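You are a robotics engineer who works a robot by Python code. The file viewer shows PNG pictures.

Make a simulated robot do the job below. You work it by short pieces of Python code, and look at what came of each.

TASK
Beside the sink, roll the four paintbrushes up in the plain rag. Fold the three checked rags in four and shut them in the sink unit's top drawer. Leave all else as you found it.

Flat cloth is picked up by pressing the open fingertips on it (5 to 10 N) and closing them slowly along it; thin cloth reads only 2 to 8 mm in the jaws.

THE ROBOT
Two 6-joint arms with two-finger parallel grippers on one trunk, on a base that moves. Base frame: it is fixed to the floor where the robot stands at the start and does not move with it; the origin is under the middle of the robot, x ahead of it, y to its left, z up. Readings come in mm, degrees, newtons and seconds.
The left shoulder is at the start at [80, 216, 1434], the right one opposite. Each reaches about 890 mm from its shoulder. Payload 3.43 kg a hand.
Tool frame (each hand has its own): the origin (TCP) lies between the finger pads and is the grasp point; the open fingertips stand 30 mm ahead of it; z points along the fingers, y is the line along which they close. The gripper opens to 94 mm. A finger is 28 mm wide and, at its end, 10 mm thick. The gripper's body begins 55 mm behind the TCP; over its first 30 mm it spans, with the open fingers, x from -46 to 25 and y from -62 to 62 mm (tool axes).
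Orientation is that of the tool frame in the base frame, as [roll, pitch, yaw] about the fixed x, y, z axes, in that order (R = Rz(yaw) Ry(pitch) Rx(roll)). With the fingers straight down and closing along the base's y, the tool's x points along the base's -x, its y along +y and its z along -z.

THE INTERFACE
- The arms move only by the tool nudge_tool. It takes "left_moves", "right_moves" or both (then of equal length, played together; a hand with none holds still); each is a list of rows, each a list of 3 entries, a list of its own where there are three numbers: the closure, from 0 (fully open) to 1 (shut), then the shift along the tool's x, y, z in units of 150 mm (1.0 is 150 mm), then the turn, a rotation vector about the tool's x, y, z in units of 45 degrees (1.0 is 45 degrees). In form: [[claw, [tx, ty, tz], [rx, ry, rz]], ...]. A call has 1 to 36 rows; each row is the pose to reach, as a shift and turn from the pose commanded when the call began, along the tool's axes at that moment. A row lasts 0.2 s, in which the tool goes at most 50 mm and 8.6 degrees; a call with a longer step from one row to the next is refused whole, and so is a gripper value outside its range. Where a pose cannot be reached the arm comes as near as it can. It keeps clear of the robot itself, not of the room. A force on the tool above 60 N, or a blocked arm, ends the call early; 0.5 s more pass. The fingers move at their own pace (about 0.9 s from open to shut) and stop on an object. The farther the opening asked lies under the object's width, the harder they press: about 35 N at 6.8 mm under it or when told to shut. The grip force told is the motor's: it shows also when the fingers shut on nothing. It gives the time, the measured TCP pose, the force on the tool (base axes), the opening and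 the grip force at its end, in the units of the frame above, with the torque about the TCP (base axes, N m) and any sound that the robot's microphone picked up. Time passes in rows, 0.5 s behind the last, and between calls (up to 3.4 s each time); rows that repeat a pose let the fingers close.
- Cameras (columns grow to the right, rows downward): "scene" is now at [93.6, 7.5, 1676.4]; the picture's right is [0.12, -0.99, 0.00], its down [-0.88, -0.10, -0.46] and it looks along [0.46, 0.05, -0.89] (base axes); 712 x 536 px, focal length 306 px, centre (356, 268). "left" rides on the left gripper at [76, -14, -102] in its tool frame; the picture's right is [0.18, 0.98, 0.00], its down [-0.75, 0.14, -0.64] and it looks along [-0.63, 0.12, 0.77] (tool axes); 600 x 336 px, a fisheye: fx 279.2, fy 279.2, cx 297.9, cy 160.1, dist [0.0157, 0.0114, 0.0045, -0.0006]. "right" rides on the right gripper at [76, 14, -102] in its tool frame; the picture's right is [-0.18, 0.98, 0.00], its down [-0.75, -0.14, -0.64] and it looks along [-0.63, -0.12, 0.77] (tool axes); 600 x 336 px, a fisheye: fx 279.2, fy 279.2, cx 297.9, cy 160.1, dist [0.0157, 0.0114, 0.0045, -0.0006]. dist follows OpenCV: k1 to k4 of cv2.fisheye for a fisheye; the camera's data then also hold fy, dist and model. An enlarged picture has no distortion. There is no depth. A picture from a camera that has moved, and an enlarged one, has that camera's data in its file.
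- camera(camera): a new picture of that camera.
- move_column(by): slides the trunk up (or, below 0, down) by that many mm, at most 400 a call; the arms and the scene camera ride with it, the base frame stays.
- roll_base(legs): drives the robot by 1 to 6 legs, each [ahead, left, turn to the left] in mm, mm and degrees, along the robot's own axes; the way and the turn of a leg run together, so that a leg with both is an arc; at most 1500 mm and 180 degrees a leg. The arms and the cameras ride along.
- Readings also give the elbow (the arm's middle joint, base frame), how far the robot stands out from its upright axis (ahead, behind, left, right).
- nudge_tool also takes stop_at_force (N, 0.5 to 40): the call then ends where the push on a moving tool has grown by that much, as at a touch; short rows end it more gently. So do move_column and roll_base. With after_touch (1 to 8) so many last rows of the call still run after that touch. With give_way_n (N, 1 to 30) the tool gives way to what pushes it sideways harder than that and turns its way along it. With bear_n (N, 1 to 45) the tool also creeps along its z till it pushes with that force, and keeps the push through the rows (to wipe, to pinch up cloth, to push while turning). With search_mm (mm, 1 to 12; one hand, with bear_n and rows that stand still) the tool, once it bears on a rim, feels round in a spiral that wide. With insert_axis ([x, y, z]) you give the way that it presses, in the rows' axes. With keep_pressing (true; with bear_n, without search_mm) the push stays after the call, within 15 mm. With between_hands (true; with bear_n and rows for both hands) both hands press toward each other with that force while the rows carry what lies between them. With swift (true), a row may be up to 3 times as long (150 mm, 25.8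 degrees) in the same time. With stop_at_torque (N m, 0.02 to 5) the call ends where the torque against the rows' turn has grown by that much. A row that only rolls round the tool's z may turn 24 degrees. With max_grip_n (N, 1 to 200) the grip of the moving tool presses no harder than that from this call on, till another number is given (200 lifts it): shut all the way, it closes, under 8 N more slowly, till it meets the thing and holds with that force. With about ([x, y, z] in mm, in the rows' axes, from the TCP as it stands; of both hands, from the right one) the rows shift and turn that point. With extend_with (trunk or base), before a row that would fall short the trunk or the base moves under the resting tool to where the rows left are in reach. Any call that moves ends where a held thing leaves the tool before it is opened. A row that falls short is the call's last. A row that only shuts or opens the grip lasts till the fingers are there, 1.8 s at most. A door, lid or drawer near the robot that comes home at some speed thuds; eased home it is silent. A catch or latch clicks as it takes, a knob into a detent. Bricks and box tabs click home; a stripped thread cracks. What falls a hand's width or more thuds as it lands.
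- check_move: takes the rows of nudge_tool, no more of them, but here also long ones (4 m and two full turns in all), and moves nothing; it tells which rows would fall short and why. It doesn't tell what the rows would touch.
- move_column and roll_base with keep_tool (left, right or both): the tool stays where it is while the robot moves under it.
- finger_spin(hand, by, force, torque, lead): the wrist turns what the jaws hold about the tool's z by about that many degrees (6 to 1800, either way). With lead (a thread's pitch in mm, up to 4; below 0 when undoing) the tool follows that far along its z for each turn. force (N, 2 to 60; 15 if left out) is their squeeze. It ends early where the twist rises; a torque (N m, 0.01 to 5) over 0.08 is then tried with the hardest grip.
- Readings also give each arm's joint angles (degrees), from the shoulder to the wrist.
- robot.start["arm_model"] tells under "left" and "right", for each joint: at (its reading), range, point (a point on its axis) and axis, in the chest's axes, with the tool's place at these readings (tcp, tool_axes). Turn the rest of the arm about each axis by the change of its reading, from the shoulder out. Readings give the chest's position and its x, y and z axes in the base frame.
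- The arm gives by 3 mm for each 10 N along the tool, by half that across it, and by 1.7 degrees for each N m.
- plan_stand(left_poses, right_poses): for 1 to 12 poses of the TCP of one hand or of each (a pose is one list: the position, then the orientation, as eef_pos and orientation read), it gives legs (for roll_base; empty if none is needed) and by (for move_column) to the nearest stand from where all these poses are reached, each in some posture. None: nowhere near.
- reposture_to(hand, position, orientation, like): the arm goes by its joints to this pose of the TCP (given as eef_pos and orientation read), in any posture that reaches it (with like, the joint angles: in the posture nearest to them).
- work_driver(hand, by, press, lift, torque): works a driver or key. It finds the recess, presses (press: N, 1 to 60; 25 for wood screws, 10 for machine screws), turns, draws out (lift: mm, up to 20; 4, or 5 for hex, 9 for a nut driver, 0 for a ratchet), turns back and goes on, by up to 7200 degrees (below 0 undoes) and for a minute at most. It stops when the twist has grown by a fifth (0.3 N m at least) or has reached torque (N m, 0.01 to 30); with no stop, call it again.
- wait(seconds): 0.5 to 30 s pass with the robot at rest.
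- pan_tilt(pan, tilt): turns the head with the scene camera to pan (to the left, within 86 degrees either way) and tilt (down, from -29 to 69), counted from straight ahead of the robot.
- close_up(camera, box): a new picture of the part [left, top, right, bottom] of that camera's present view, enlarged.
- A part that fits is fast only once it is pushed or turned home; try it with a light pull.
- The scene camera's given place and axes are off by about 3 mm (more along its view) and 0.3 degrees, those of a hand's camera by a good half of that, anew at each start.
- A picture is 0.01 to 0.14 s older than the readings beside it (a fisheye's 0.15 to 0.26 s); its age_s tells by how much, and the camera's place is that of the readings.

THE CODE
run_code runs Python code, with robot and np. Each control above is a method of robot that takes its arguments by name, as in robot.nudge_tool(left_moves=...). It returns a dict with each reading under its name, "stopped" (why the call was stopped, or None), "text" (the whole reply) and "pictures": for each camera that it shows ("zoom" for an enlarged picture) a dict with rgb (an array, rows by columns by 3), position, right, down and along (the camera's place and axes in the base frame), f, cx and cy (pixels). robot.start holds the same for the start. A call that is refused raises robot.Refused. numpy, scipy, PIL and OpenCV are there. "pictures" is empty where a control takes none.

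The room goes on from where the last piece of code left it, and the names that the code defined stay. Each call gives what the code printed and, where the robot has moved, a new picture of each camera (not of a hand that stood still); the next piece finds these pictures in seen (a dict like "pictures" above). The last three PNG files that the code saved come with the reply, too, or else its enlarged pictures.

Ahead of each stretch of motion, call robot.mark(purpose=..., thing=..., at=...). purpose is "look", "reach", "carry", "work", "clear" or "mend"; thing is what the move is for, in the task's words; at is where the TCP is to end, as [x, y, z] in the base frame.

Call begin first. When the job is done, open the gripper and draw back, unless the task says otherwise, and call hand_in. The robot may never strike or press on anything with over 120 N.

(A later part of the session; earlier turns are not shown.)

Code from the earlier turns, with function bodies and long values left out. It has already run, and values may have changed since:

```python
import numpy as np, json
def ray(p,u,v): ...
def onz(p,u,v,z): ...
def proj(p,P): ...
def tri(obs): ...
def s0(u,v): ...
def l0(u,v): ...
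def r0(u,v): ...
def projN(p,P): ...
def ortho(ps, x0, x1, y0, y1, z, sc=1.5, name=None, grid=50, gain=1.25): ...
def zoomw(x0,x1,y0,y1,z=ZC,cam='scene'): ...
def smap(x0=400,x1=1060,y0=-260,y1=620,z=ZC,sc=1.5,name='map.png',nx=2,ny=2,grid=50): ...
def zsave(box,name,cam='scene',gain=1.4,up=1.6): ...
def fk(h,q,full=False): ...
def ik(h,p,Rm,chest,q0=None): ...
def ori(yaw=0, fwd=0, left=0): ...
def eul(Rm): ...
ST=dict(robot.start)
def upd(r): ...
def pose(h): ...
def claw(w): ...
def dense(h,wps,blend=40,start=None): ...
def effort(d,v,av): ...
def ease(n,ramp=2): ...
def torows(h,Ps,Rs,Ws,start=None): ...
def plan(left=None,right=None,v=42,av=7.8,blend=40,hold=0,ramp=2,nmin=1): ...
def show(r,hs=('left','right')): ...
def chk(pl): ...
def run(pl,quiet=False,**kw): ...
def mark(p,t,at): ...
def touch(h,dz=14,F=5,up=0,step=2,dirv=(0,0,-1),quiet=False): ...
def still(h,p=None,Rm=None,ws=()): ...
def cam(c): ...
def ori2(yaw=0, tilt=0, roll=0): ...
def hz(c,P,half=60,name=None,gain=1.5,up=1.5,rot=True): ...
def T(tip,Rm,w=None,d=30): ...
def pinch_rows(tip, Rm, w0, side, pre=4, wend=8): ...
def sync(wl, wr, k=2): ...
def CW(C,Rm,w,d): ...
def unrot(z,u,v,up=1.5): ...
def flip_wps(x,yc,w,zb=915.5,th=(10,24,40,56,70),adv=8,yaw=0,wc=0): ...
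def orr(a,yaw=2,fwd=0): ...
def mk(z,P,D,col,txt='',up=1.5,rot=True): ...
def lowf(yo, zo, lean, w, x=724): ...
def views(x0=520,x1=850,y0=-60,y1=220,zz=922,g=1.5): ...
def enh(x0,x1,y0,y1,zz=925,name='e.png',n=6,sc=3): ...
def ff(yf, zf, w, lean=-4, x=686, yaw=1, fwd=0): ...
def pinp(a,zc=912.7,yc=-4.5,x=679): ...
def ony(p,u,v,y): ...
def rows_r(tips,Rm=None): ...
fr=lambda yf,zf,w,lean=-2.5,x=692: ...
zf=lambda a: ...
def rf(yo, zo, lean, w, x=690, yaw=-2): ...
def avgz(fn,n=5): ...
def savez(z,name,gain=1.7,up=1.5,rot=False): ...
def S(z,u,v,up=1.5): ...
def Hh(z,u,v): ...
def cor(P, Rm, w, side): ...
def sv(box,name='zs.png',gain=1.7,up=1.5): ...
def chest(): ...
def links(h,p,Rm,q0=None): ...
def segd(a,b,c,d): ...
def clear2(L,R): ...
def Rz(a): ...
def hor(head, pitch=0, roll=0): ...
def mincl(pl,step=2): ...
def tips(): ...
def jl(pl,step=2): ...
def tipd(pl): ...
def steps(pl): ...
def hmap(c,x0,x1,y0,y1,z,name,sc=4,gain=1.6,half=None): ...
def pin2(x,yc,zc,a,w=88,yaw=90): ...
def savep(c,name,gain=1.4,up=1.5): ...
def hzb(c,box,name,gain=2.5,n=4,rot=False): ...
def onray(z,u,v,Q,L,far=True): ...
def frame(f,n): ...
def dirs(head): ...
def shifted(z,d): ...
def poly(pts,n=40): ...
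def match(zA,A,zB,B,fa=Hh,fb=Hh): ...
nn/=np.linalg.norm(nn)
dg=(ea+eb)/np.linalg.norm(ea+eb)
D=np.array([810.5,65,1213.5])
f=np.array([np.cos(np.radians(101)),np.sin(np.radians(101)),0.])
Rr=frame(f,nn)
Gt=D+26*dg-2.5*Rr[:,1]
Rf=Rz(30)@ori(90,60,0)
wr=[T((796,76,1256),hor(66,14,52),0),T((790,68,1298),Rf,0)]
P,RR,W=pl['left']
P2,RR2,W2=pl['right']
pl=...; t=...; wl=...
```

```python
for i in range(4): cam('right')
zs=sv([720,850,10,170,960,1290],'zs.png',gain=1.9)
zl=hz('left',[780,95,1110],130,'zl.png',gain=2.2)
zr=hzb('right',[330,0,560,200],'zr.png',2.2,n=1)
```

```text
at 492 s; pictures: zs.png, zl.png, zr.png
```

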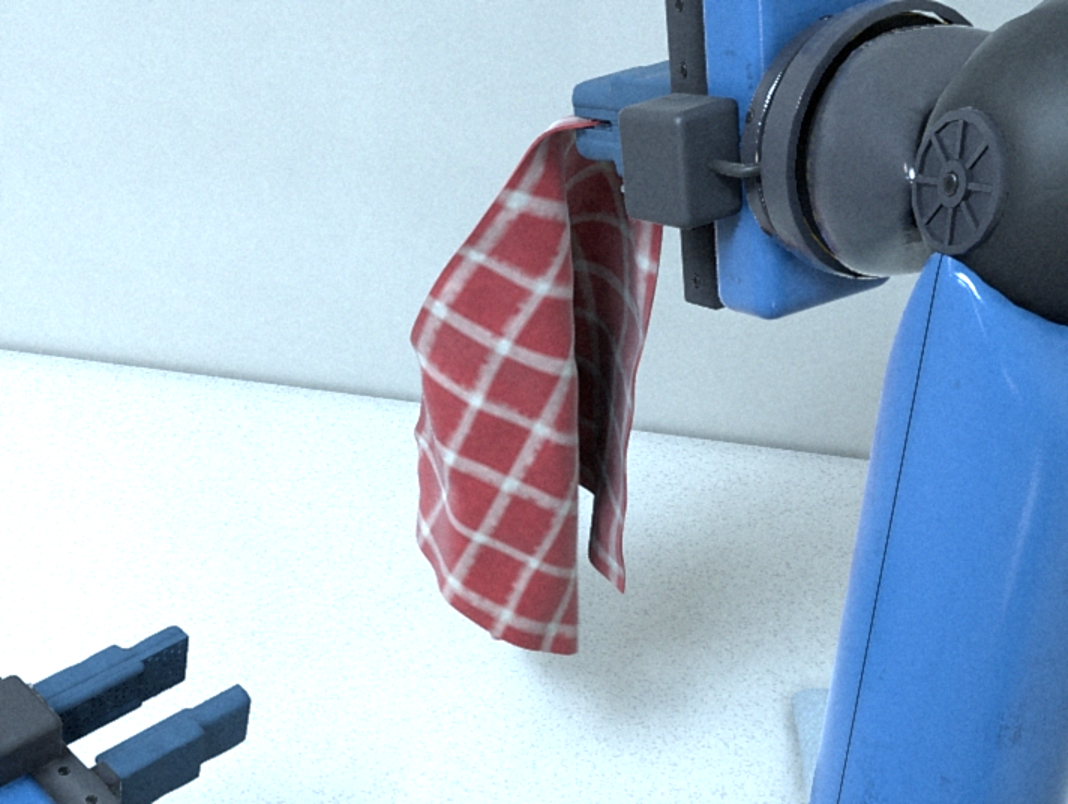

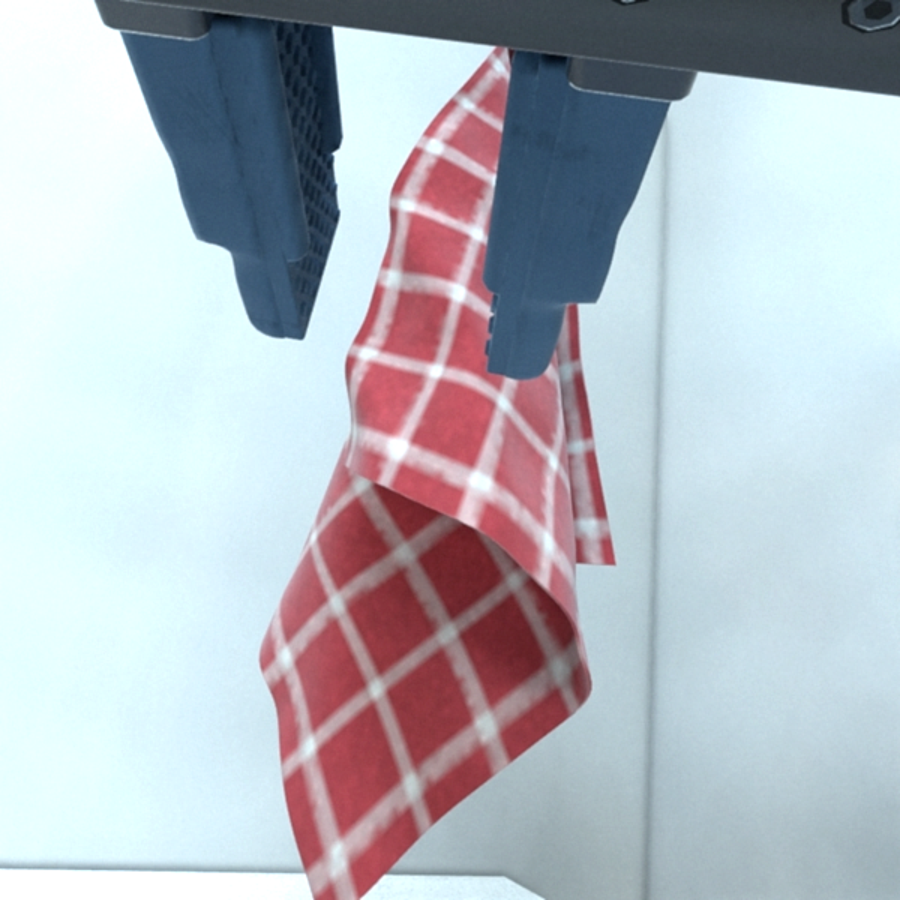

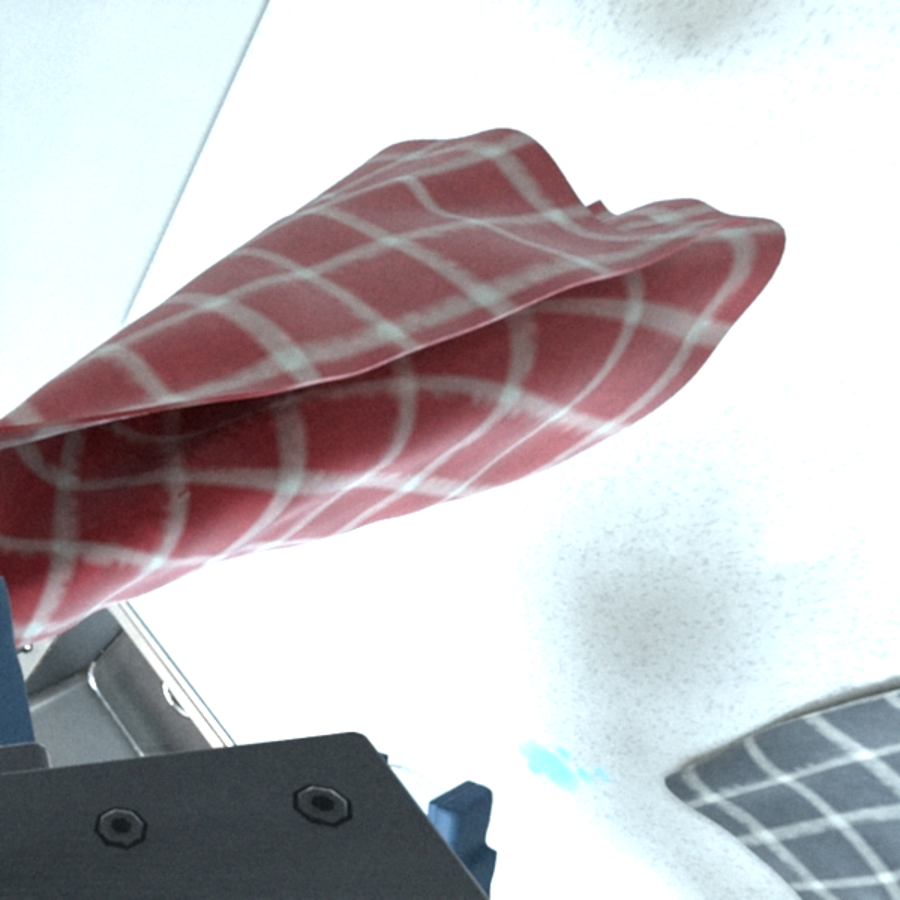

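```python
zs2=avgz(lambda: sv([740,810,100,170,1070,1130],'zs2.png'),4); savez(zs2,'zs2.png',gain=1.9)
zl2=avgz(lambda:hz('left',[780,140,1095],40,'zl2.png'),4); savez(zl2,'zl2.png',gain=2.0,rot=True)
for nm,a,b in [('F',(418,540),(347,467)),('f00',(425,530),(353,440)),('f10',(452,585),(398,448)),('f20',(507,616),(480,482)),('f01',(424,440),(366,354)),('f11',(447,510),(437,371)),('f21',(478,538),(502,400)),('f02',(425,360),(392,277)),('G',(624,592),(615,564)),('g00',(613,572),(590,527)),('g01',(617,520),(577,445))]:
    X,e=tri([S(zs,*a),Hh(zl,*b)]); print(nm,X.round(0),e)
```

```text
F [ 776.  128. 1086.] [4.2, 4.2]
f00 [ 777.  126. 1094.] [5.6, 5.6]
f10 [ 755.  116. 1090.] [12.4, 12.4]
f20 [ 744.   88. 1086.] [12.5, 12.5]
f01 [ 791.  125. 1129.] [1.1, 1.1]
f11 [ 760.  113. 1122.] [1.7, 1.7]
f21 [ 747.   97. 1118.] [0.6, 0.6]
f02 [ 797.  123. 1165.] [6.7, 6.7]
G [ 754.   26. 1080.] [2.7, 2.7]
g00 [ 759.   33. 1090.] [1.1, 1.1]
g01 [ 764.   36. 1118.] [0.6, 0.6]
at 495 s; pictures: zs2.png, zl2.png
```

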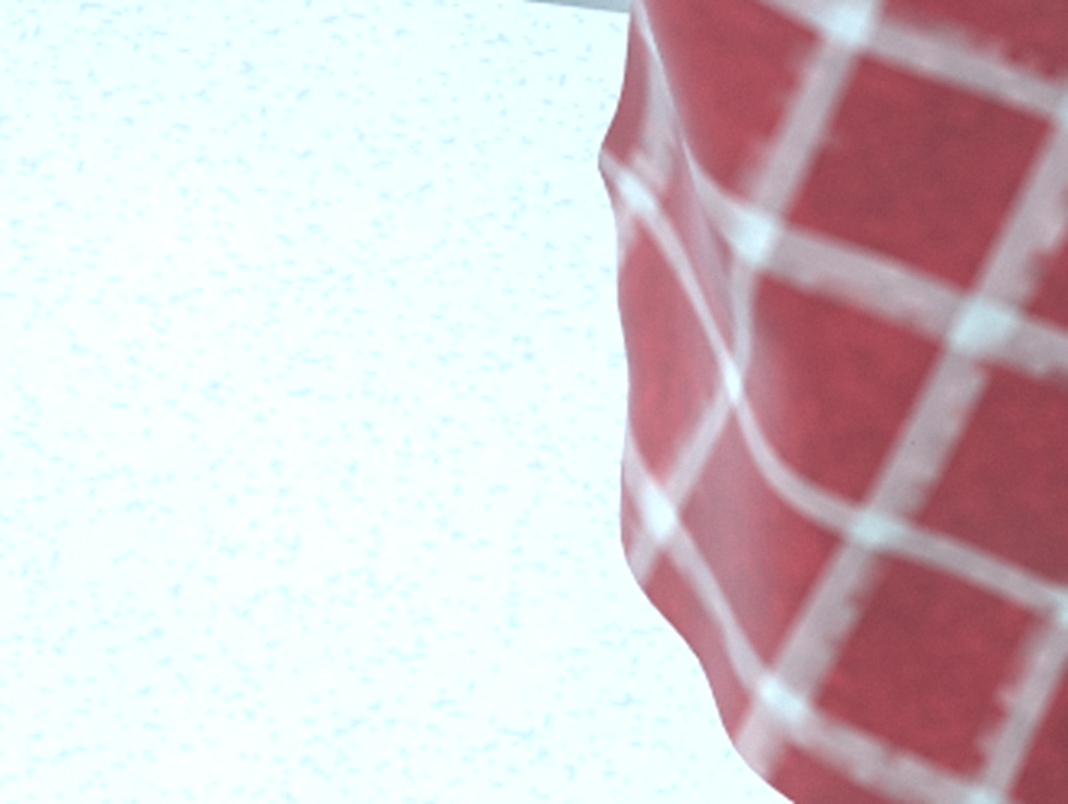

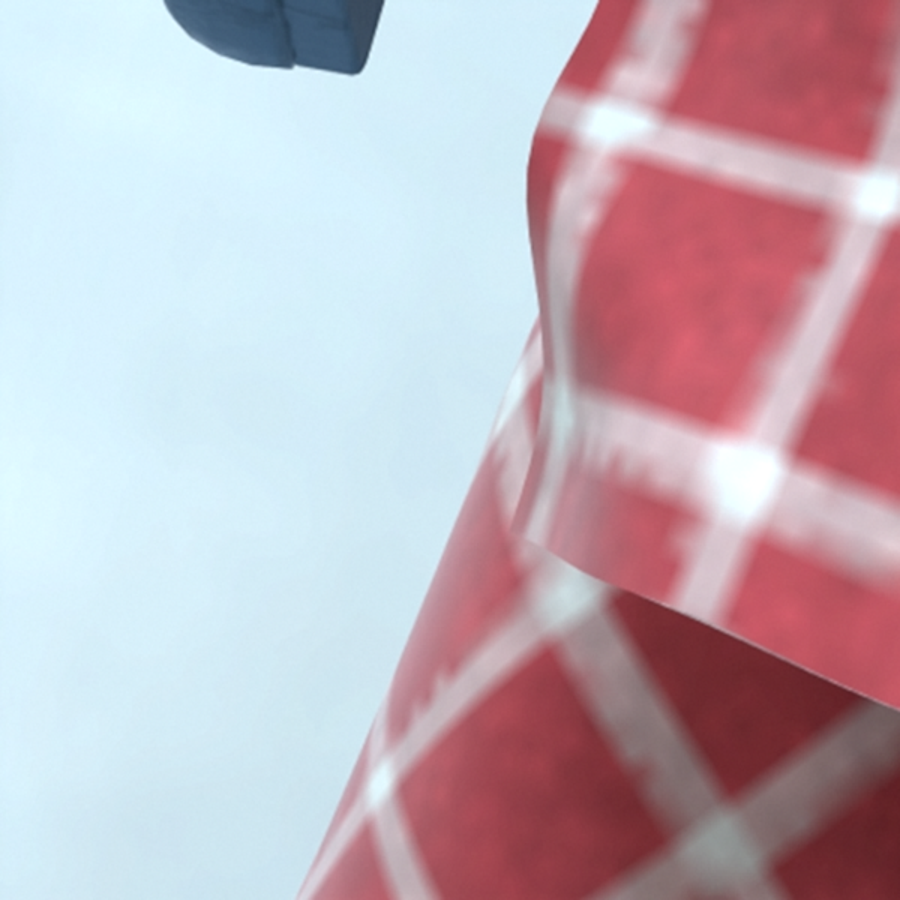

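```python
wr=[T((792,58,1300),Rz(-28)@ori(90,60,0),0)]
wl=[T((660,160,1100),hor(-34,6),32),T((662,112,1097),hor(-26,2),32)]
pl=plan(left=wl,right=wr,v=26,av=5.5,blend=20,hold=2)
t=chk(pl)['text']; print(len(pl['left'][0]),t); jl(pl); print(mincl(pl)[0])
if 'every row' in t and min(mincl(pl)[0])>40:
    mark('reach','checked rag (red), second corner',wl[-1][0])
    r=run(pl)
```

```text
15 every row is in reach
left [(123, 63, -58, -57, 0), (124, 60, -50, -56, 0), (124, 57, -42, -53, 0), (124, 51, -33, -49, 0), (123, 42, -24, -40, 0), (121, 24, -17, -23, 0), (120, 6, -14, -6, 0), (120, 6, -14, -6, 0), (120, 6, -14, -6, 0)]
right [(122, 13, -96, -96, 0), (123, 1, -95, -90, 0), (122, -11, -96, -84, 0), (120, -24, -96, -77, 0), (115, -36, -97, -70, 0), (110, -46, -99, -63, 0), (106, -52, -101, -59, 0), (106, -52, -101, -59, 0), (106, -52, -101, -59, 0)]
[223, 219, 187, 153, 123, 94, 76, 76, 76]
 left: p=[ 635.2  125.2 1098.5] z_axis=[ 90. -44.  -3.] y_axis=[44. 90.  0.] F=[-0.2, -2.5, 0.5] w=31.5 g=0.0 q=[-24. -18.   0. 120.   8. -15.  -8.]
 right: p=[ 769.2   70.5 1315.3] z_axis=[ 76. -41. -50.] y_axis=[-44.  23. -87.] F=[0.3, -2.2, -1.7] w=2.0 g=21.0 q=[ -35.   40.    0.  106.  -52. -102.  -60.]
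  > left joints allow a turn about the tool's z of: [170.0, -180.0]
  > right joints allow a turn about the tool's z of: [230.0, -110.0]
at 498 s; pictures: scene, right, left
```

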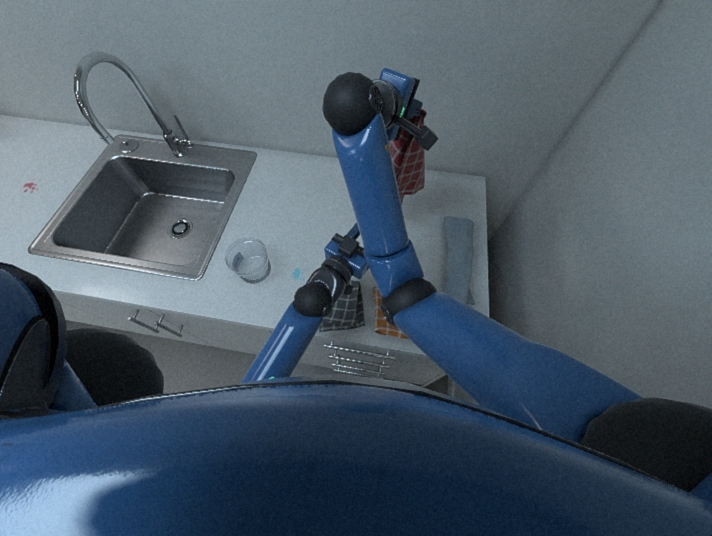

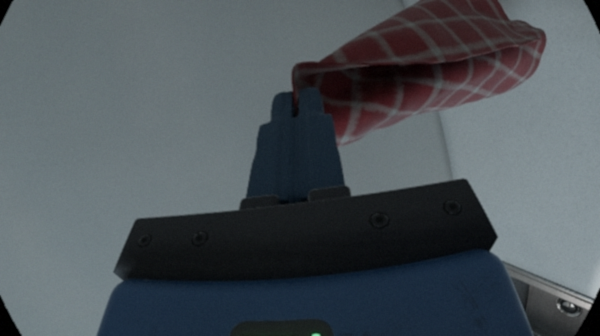

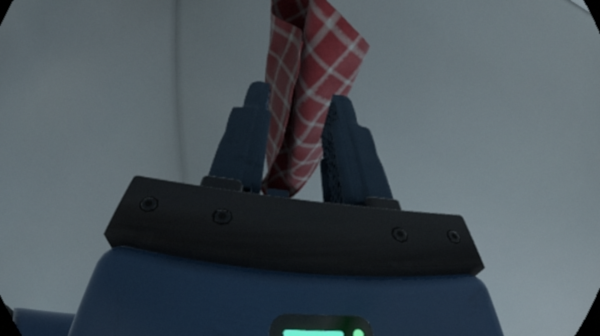

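```python
for i in range(4): cam('right')
zs=sv([700,800,20,130,1040,1150],'zs.png',gain=1.9)
zl=hz('left',[742,72,1100],100,'zl.png',gain=2.2)
zr=hzb('right',[420,0,580,140],'zr.png',2.2,n=1)
```

```text
at 499 s; pictures: zs.png, zl.png, zr.png
```

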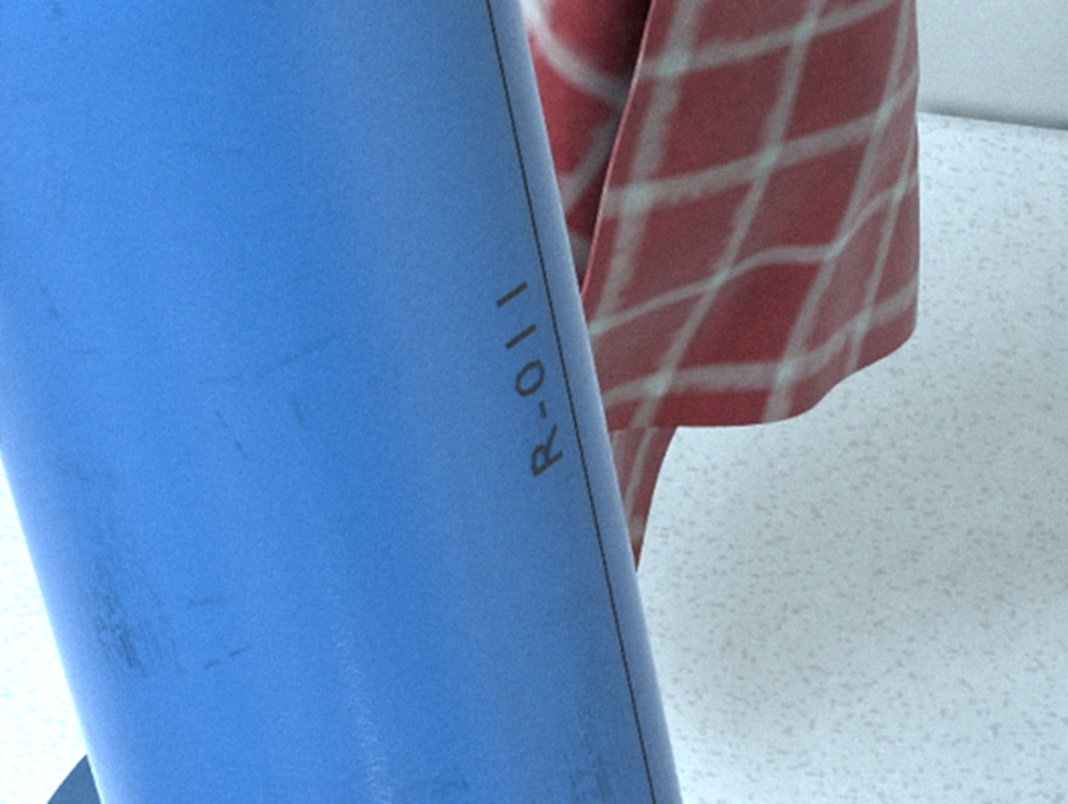

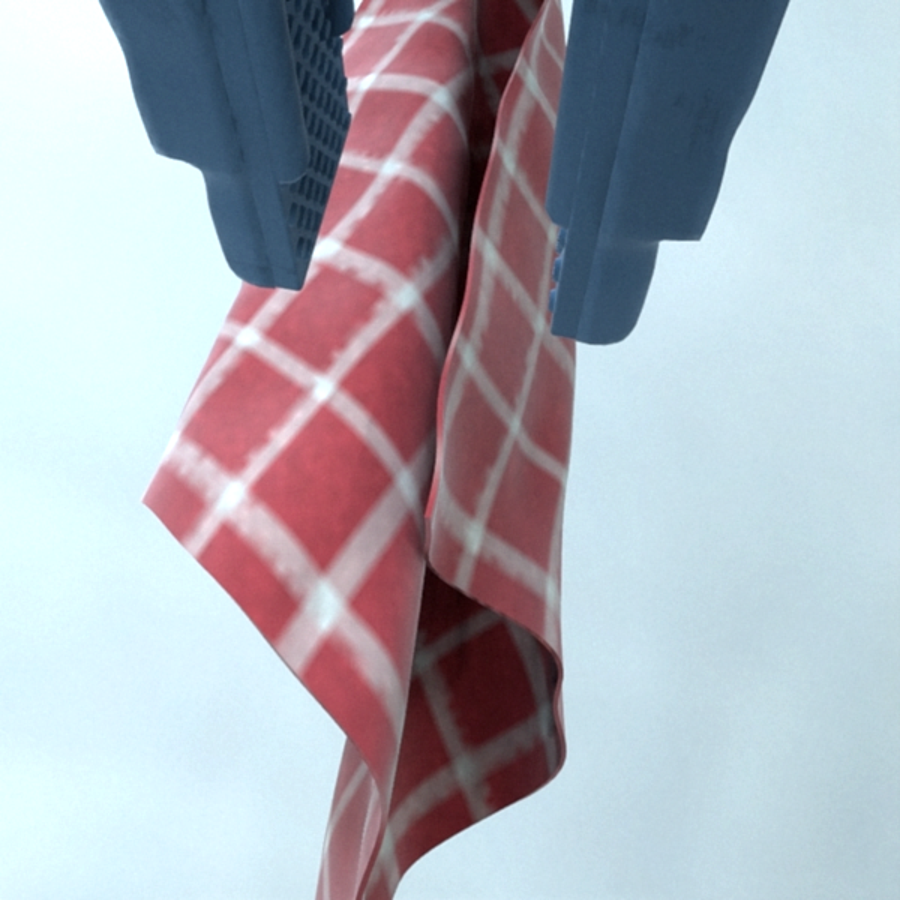

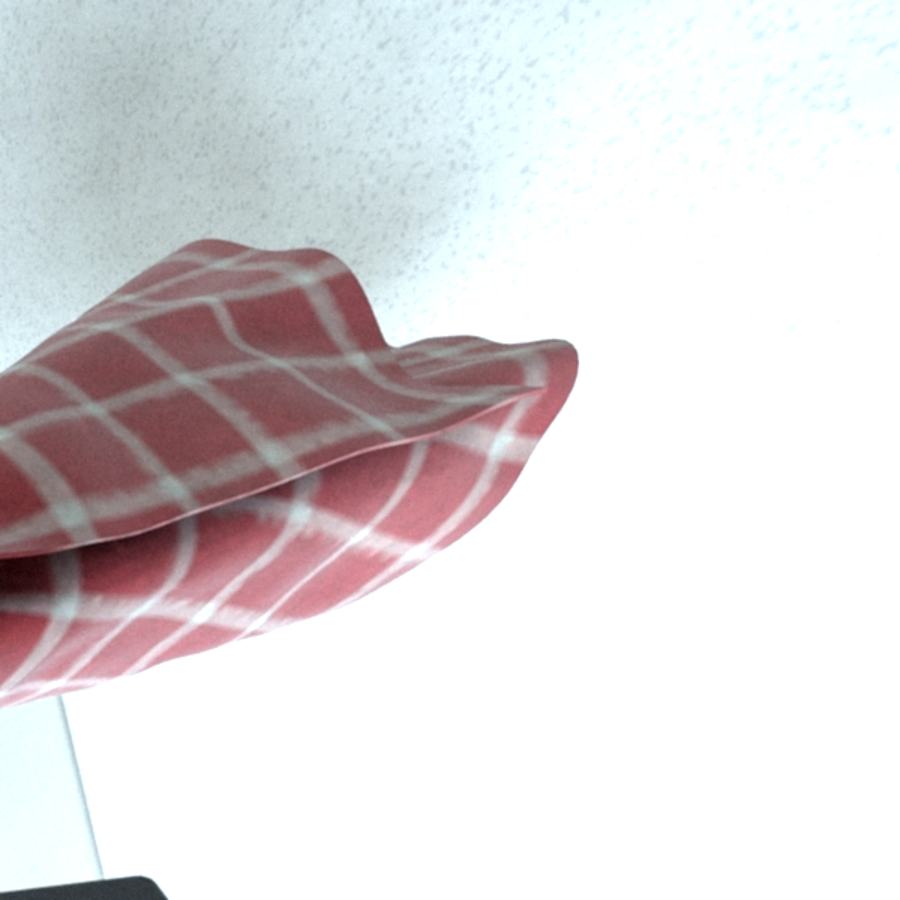

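```python
pL,RL=pose('left'); tL=pL+30*RL[:,2]
Q={}
for nm,obs in [('G',[Hh(zl,425,515),S(zr,546,388)]),('g00',[Hh(zl,441,503),S(zr,478,402)]),('g10',[Hh(zl,476,540),S(zr,365,360),S(zs,657,385)]),('g01',[Hh(zl,465,352),S(zr,385,428),S(zs,605,328)]),('g11',[Hh(zl,516,425),S(zr,277,362),S(zs,718,280)]),('g02',[Hh(zl,490,255),S(zr,272,452),S(zs,640,197)]),
    ('f20',[Hh(zl,322,607),S(zr,420,552)]),('f21',[Hh(zl,407,482),S(zr,358,538)]),('f22',[Hh(zl,440,350),S(zr,300,512)]),('f30',[Hh(zl,405,720),S(zr,500,445)]),('f11',[Hh(zl,323,388),S(zr,262,628)]),('f12',[Hh(zl,405,297),S(zr,205,615)])]:
    X,e=tri(obs); Q[nm]=X; print(nm,X.round(0),e,'tool',np.round(RL.T@(X-tL)))
```

```text
G [ 741.   72. 1080.] [0.7, 0.7] tool [15. -1. 89.]
g00 [ 749.   68. 1085.] [1.2, 1.2] tool [ 9. -1. 98.]
g10 [ 770.   49. 1086.] [0.8, 0.6, 1.4] tool [  8.  -9. 125.]
g01 [ 753.   65. 1119.] [0.6, 0.6, 0.9] tool [-25.  -2. 102.]
g11 [ 773.   41. 1114.] [0.3, 1.0, 1.3] tool [-21. -15. 130.]
g02 [ 760.   60. 1148.] [0.1, 1.0, 0.9] tool [-54.  -3. 109.]
f20 [ 767.   94. 1068.] [13.2, 13.2] tool [ 27.  30. 103.]
f21 [ 767.   81. 1095.] [12.9, 12.9] tool [ -1.  18. 108.]
f22 [ 767.   72. 1124.] [6.0, 6.0] tool [-30.  10. 111.]
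f30 [ 755.   75. 1050.] [10.8, 10.8] tool [ 44.   8. 101.]
f11 [ 785.   98. 1115.] [11.7, 11.7] tool [-21.  41. 116.]
f12 [ 782.   84. 1142.] [12.0, 12.0] tool [-48.  28. 118.]
at 499 s; pictures: none, as the robot has not moved
```

```python
A=[(322,607),(407,482),(440,350),(405,297),(323,388),(398,705),(445,240),(452,270),(392,168),(445,97)]
B=[(500,445),(420,552),(358,538),(300,512),(205,615),(262,628),(65,605),(537,365),(142,608),(365,595),(0,690),(75,680),(135,672)]
for a in A:
    for b in B:
        X,e=tri([Hh(zl,*a),S(zr,*b)])
        if e[0]<2.5: print(a,b,X.round(0),e,'tool',np.round(RL.T@(X-tL)))
# where R's crossings would show in L's picture if they lie on the silhouette
for b in [(500,445),(420,552),(358,538),(300,512)]:
    best=min((tri([Hh(zl,*a),S(zr,*b)]) for a in poly([(470,150),(460,310),(440,400),(425,530),(405,700),(390,820)],200)),key=lambda t:t[1][0]); print('sil',b,best[0].round(),best[1],np.round(RL.T@(best[0]-tL)))
```

```text
(322, 607) (500, 445) [ 756.   84. 1062.] [0.3, 0.3] tool [32. 16. 98.]
(407, 482) (500, 445) [ 746.   78. 1086.] [2.3, 2.3] tool [ 8.  7. 90.]
(440, 350) (500, 445) [ 738.   78. 1111.] [0.1, 0.1] tool [-16.   2.  83.]
(405, 297) (300, 512) [ 766.   77. 1132.] [0.5, 0.5] tool [-38.  14. 107.]
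(323, 388) (358, 538) [ 768.   91. 1106.] [0.1, 0.1] tool [-11.  28. 104.]
(398, 705) (537, 365) [ 752.   67. 1050.] [0.3, 0.3] tool [ 45.  -1. 102.]
(445, 240) (300, 512) [ 758.   74. 1146.] [0.7, 0.7] tool [-51.   8. 101.]
(452, 270) (500, 445) [ 733.   78. 1126.] [2.2, 2.2] tool [-31.   1.  78.]
(392, 168) (205, 615) [ 770.   89. 1166.] [1.7, 1.7] tool [-72.  27. 105.]
(392, 168) (65, 605) [ 796.   78. 1181.] [1.3, 1.3] tool [-88.  29. 132.]
(392, 168) (142, 608) [ 781.   84. 1173.] [0.1, 0.1] tool [-79.  27. 117.]
(392, 168) (365, 595) [ 746.   95. 1152.] [1.0, 1.0] tool [-57.  22.  81.]
(445, 97) (420, 552) [ 731.   89. 1165.] [2.0, 2.0] tool [-70.   9.  70.]
(445, 97) (205, 615) [ 758.   84. 1185.] [2.4, 2.4] tool [-90.  17.  96.]
(445, 97) (65, 605) [ 780.   74. 1200.] [0.1, 0.1] tool [-106.   18.  119.]
(445, 97) (142, 608) [ 767.   79. 1191.] [1.0, 1.0] tool [-97.  17. 106.]
(445, 97) (365, 595) [ 737.   90. 1170.] [1.7, 1.7] tool [-75.  14.  74.]
sil (500, 445) [ 734.   76. 1121.] [0.0, 0.0] [-26.  -0.  80.]
sil (420, 552) [ 733.   85. 1157.] [3.5, 3.5] [-61.   7.  74.]
sil (358, 538) [ 741.   80. 1161.] [1.6, 1.6] [-66.   6.  83.]
sil (300, 512) [ 751.   73. 1159.] [0.1, 0.1] [-65.   4.  95.]
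at 499 s; pictures: none, as the robot has not moved
```

```python
f11=np.array([768,91,1106.]); f20=np.array([756,84,1062.])
for far in (True,False):
    print(far,'f10',onray(zl,232,497,f11,29.7,far),onray(zl,232,497,f20,29.7,far))
    print(far,'f01',onray(zl,245,340,f11,29.7,far))
zl2=avgz(lambda:hz('left',[780,112,1090],45,'zl2.png'),4); savez(zl2,'zl2.png',gain=2.0,rot=True)
ps=savep('scene','s.png',1.5)
zr2=hzb('right',[400,40,540,150],'zr2.png',2.2,n=3)
```

```text
True f10 (array([ 782.8,  100.8, 1082.2]), np.float64(28.9)) (array([ 769.8,  103.8, 1079.2]), np.float64(26.9))
True f01 (array([ 790. ,  106.8, 1118.2]), np.float64(20.5))
False f10 (array([ 769.9,  103.8, 1079.3]), np.float64(28.9)) (array([ 746. ,  109.4, 1073.8]), np.float64(26.9))
False f01 (array([ 750.4,  114.8, 1103.8]), np.float64(20.5))
at 499 s; pictures: zl2.png, s.png, zr2.png
```

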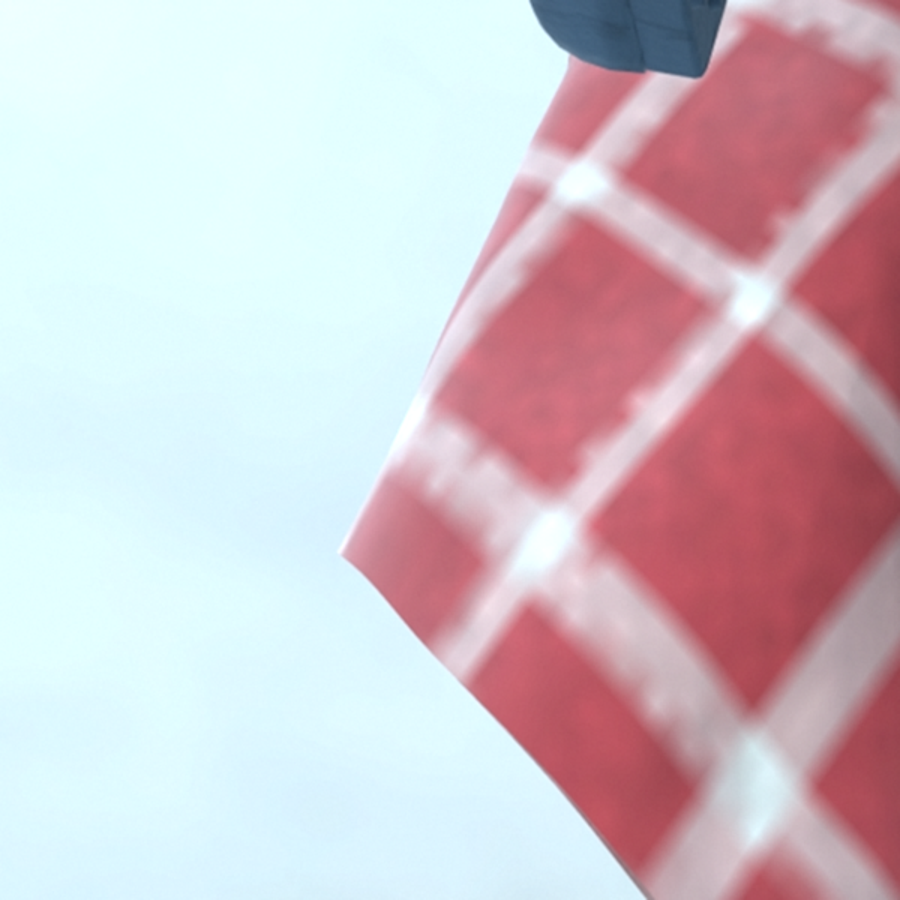

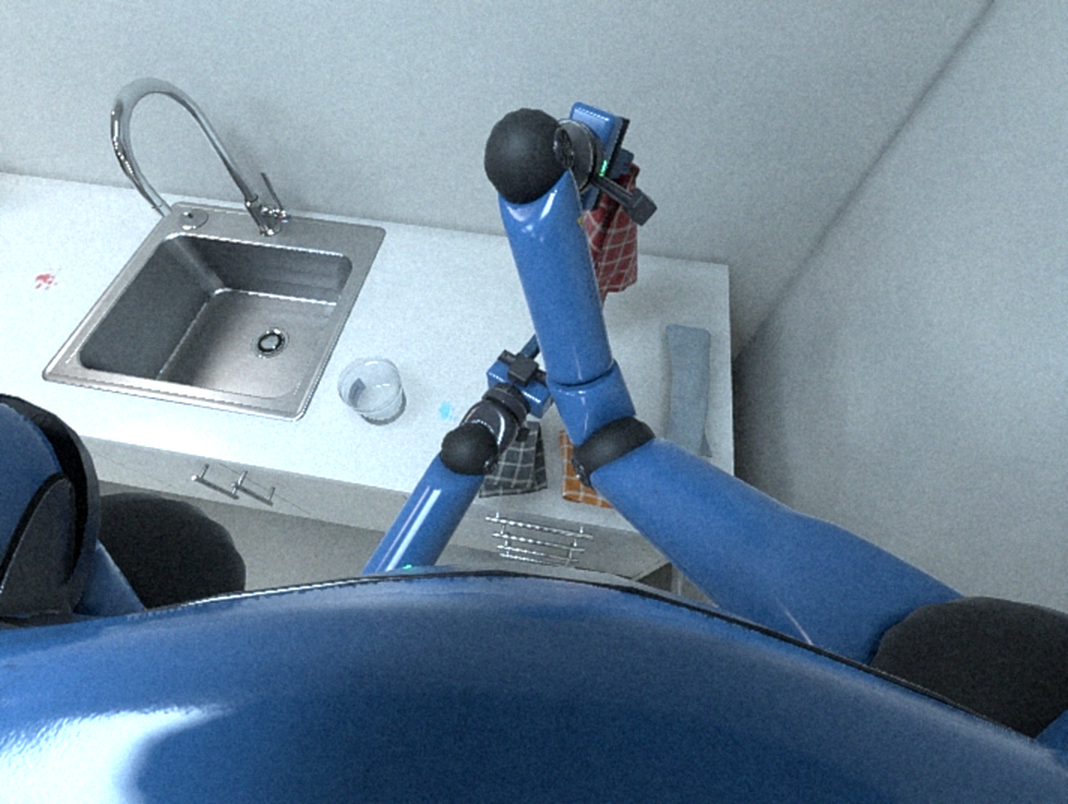

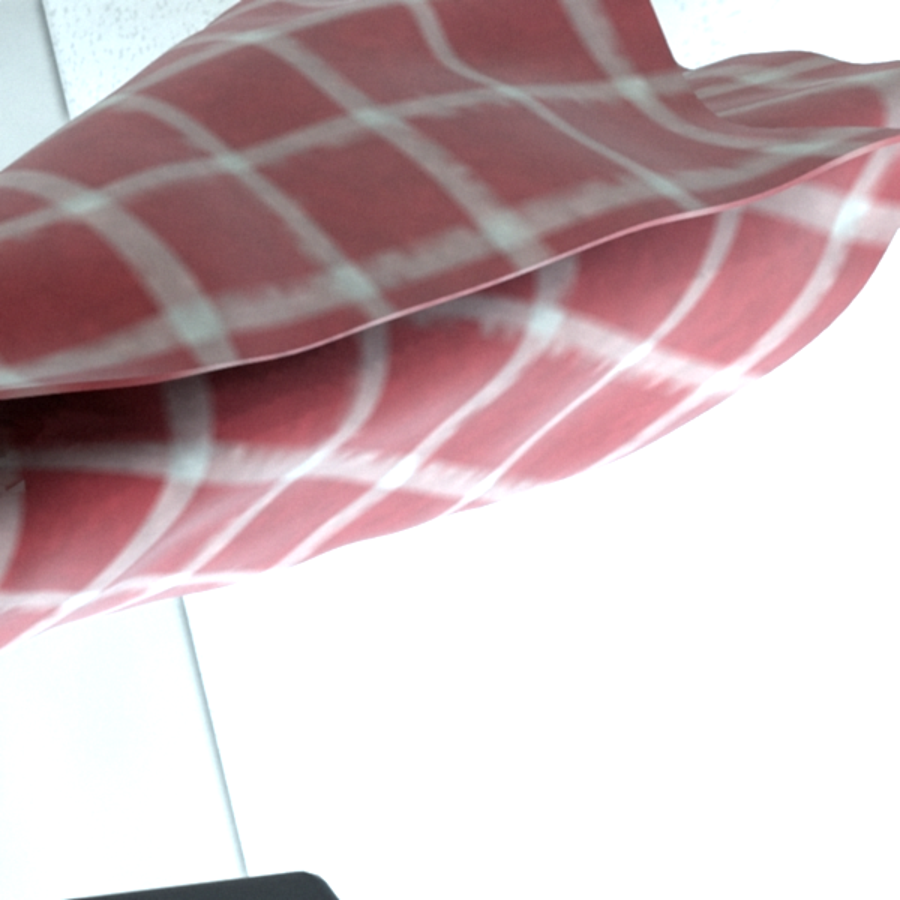

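```python
RLg=hor(-42,0); G=Q['G']
Gt=G+19*RLg[:,2]-5.5*RLg[:,1]+[0,0,12]
for nm in ('G','g00','g10','g01'): print(nm,np.round(RLg.T@(Q[nm]-Gt)))
wl=[T(Gt-42*RLg[:,2],hor(-40,0),22),T(Gt,RLg,22)]
pl=plan(left=wl,v=18,av=5,blend=10,hold=1)
t=chk(pl)['text']; print(len(pl['left'][0]),t); print(mincl(pl)[0])
if 'every row' in t:
    mark('reach','checked rag (red), second corner',wl[-1][0])
    r=run(pl)
    zl=hz('left',Gt,60,'zl.png',gain=2.4)
    zr=hzb('right',[440,0,600,140],'zr.png',2.2,n=1)
```

```text
G [ 12.   5. -19.]
g00 [  6.   8. -10.]
g10 [ 6.  7. 18.]
g01 [-27.   8.  -5.]
9 every row is in reach
[79, 101, 124, 127, 126, 126]
 left: p=[ 729.4   75.7 1091.6] z_axis=[ 75. -67.   0.] y_axis=[67. 75. -0.] F=[-2.2, -1.7, 1.4] w=23.5 g=0.0 q=[-16.   1.   0. 100.  68. -27. -65.]
  > left joints allow a turn about the tool's z of: [110.0, -230.0]
at 501 s; pictures: scene, left, zl.png, zr.png
```

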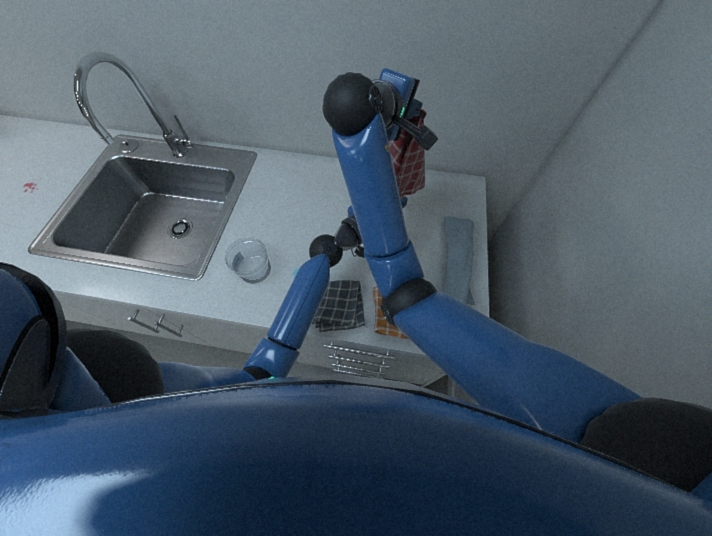

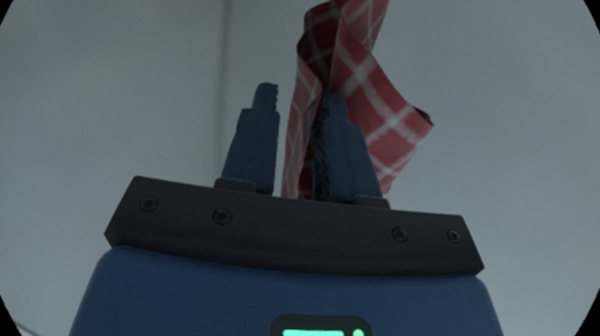

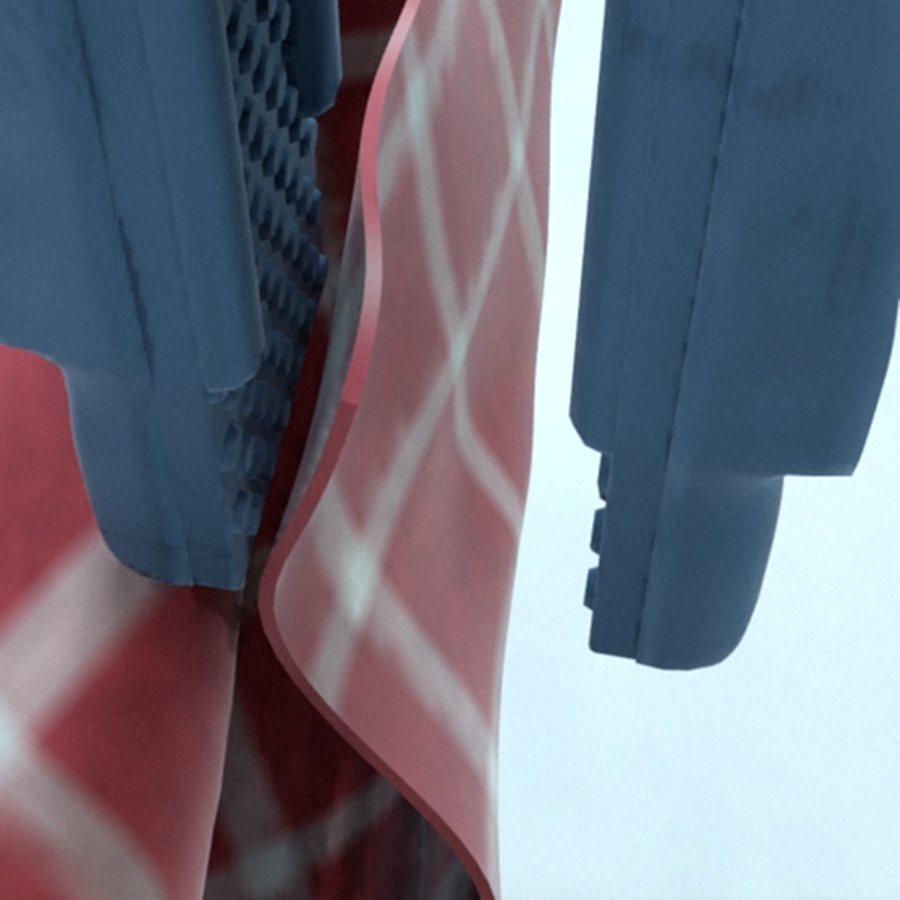

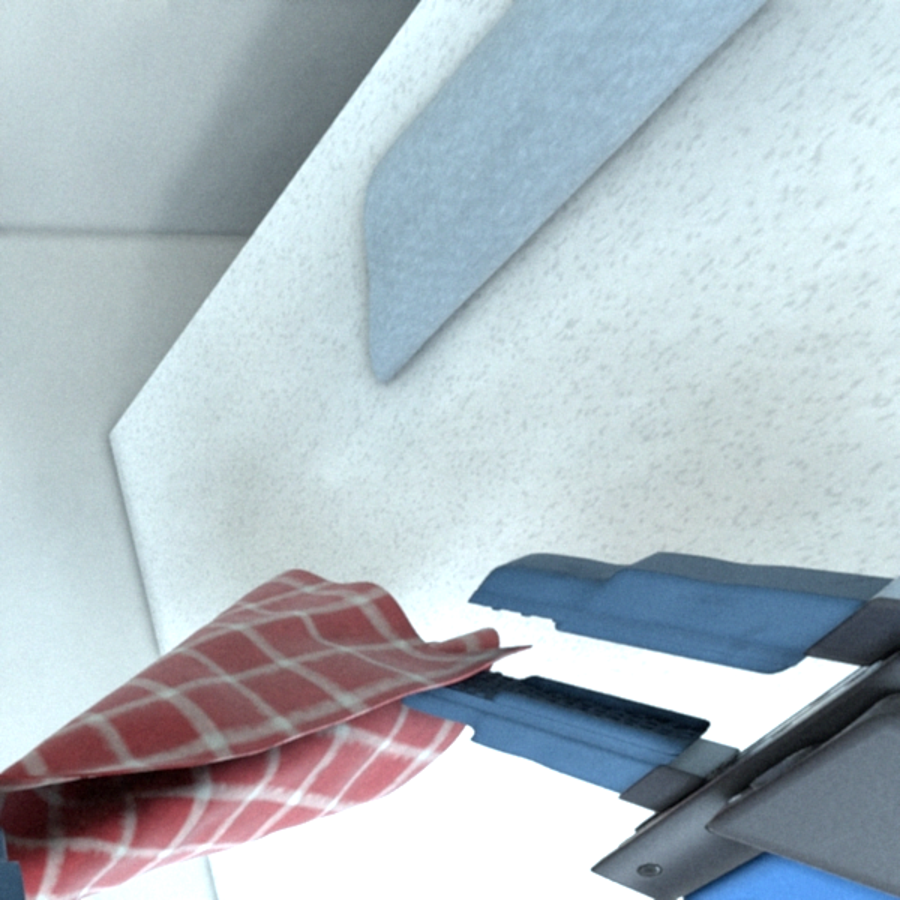

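```python
p,Rm=pose('left')
r=run({'left':([p]*4,[Rm]*4,[14.,6.,0.,0.])},max_grip_n=25)
zl=hz('left',Gt,60,'zl.png',gain=2.4)
wl=[T((745,105,1108),Rz(-42)@ori(-8,76,0),0),T((752,185,1160),ori(-62,40,-36),0),T((768,226,1188),ori(-90,35,-22),0)]
wr=[T((790,45,1290),Rz(-8)@ori(55,57,0),0),T((782,30,1245),Rz(22)@ori(-25,52,0),0),T((770,28,1190),ori(-90,26,40),0)]
pl=plan(left=wl,right=wr,v=24,av=7.5,blend=25,hold=1)
t=chk(pl)['text']; print(len(pl['left'][0]),t); steps(pl); jl(pl); print(mincl(pl)[0]); print(tipd(pl))
```

```text
left: p=[ 729.4   75.7 1091.4] z_axis=[ 75. -67.   0.] y_axis=[67. 75. -0.] F=[-0.3, -1.6, 1.2] w=2.0 g=20.7 q=[-16.   1.   0. 100.  68. -28. -65.]
  > left joints allow a turn about the tool's z of: [110.0, -230.0]
31 right hand would fall short: row 29 (row 29: joint 5 at its end (1 is at the shoulder); short by 2.0 mm and 334.0 degrees; another posture of the arm reaches the last pose; with extend_with the robot looks for a place from which the rows are in reach)
left max step 9.7 deg 3.0
right max step 5.8 deg 7.2
left [(101, 65, -28, -62, 0), (105, 54, -35, -54, 0), (110, 46, -44, -49, 0), (114, 41, -52, -45, 0), (117, 35, -60, -41, 0), (119, 31, -69, -37, 0), (121, 28, -77, -35, 0), (122, 25, -85, -34, 0), (122, 23, -92, -34, 0), (122, 23, -95, -40, 0), (121, 22, -98, -45, 0), (121, 21, -101, -51, 0), (120, 20, -103, -57, 0), (120, 19, -105, -62, 0), (119, 17, -107, -68, 0), (119, 17, -108, -69, 0), (119, 17, -108, -69, 0)]
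right [(107, -50, -101, -58, 0), (113, -40, -101, -49, 0), (118, -29, -100, -39, 0), (119, -22, -103, -26, 0), (120, -13, -104, -13, 0), (121, -5, -104, 0, 0), (122, 3, -102, 12, 0), (122, 8, -101, 25, 0), (120, 10, -104, 39, 0), (119, 13, -106, 53, 0), (117, 17, -108, 67, 0), (115, 21, -108, 80, 0), (114, 26, -108, 94, 0), (113, 31, -106, 107, 0), (112, 35, -104, 119, 0), (111, 35, -104, 121, 0), (111, 35, -104, 121, 0)]
[129, 138, 145, 140, 132, 125, 123, 126, 131, 133, 135, 138, 142, 148, 153, 154, 154]
[210. 206. 202. 198. 195. 190. 185. 180. 176. 172. 169. 168. 167. 168.
 170. 173. 175. 176. 177. 178. 179. 181. 182. 184. 186. 189. 192. 194.
 197. 198. 198.]
at 505 s; pictures: scene, left, zl.png
```

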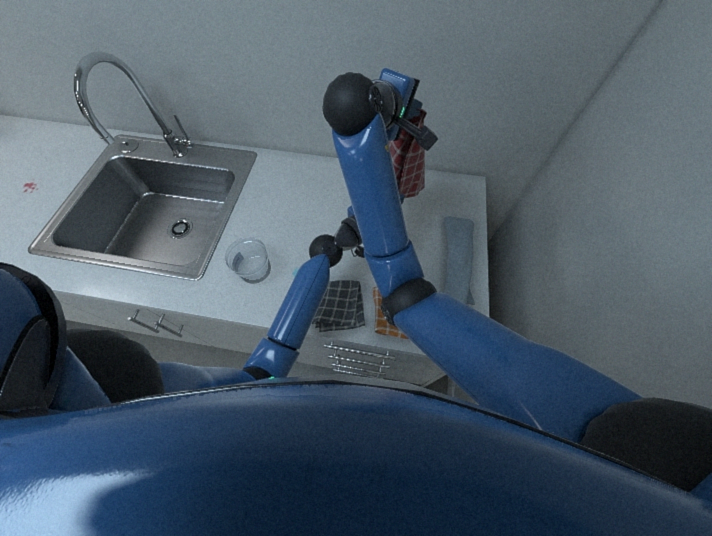

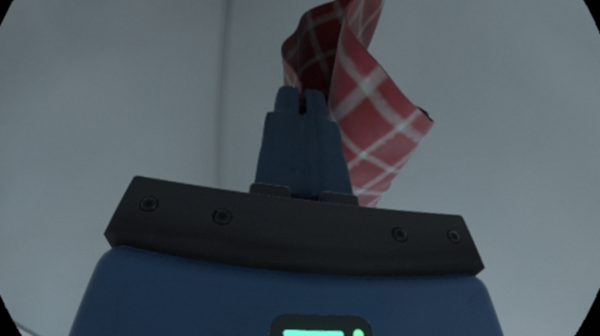

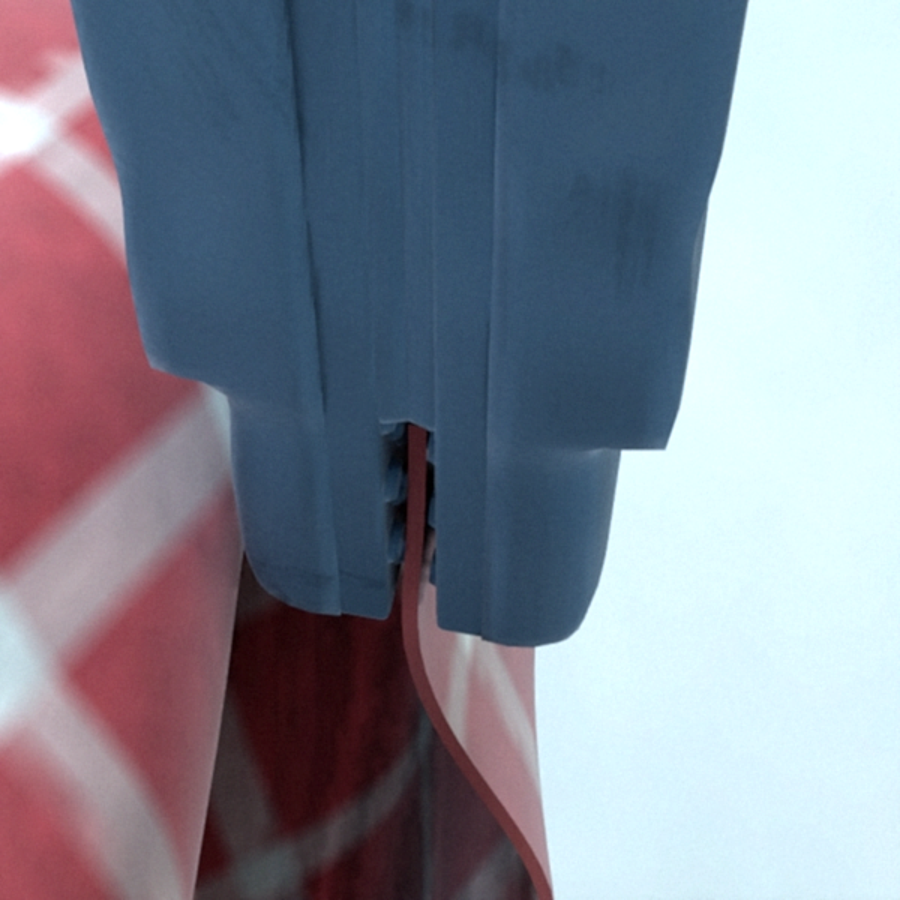

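```python
wl=[T((728,85,1102),Rz(-42)@ori(-6,80,0),0),T((725,135,1130),Rz(-35)@ori(-22,66,0),0),T((745,195,1165),ori(-66,40,-35),0),T((768,232,1188),ori(-90,35,-22),0)]
wr=[T((792,45,1290),Rz(-8)@ori(55,57,0),0),T((784,28,1245),Rz(22)@ori(-25,52,0),0),T((770,18,1190),ori(-90,26,40),0)]
pl=plan(left=wl,right=wr,v=24,av=7.8,blend=25,hold=1)
print(len(pl['left'][0]),tipd(pl),mincl(pl)[0])
def part(pl,a,b): return {h:tuple(x[a:b] for x in d) for h,d in pl.items()}
n=len(pl['left'][0]); k=n//2
t=chk(part(pl,0,k))['text']; print(t)
if 'every row' in t:
    mark('work','checked rag (red): spread it',wl[-1][0])
    r=run(part(pl,0,k),quiet=True); print(r['stopped'])
    t=chk(part(pl,k,n))['text']; print(t)
    if 'every row' in t and not r['stopped']:
        r=run(part(pl,k,n))
```

```text
29 [211. 208. 205. 202. 198. 192. 186. 181. 178. 175. 173. 171. 171. 173.
 175. 178. 182. 185. 188. 190. 192. 195. 198. 202. 205. 209. 213. 214.
 214.] [128, 131, 141, 140, 134, 129, 127, 131, 138, 144, 148, 154, 161, 169, 170, 170]
every row is in reach
None
every row is in reach
 left: p=[ 751.3  241.  1210.6] z_axis=[ 57. -31. -76.] y_axis=[82. 21. 53.] F=[-0.1, -2.4, 0.4] w=2.0 g=20.8 q=[  -2.   27.    0.  119.   18. -109.  -70.]
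 right: p=[ 756.8    0.7 1210.5] z_axis=[ 44.  58. -69.] y_axis=[ 90. -28.  34.] F=[-1.6, -0.2, 0.8] w=2.0 g=21.1 q=[   0.   29.    0.  112.   37. -105.  121.]
  > left joints allow a turn about the tool's z of: [100.0, -240.0]
  > right joints allow a turn about the tool's z of: [50.0, -290.0]
at 512 s; pictures: scene, right, left
```

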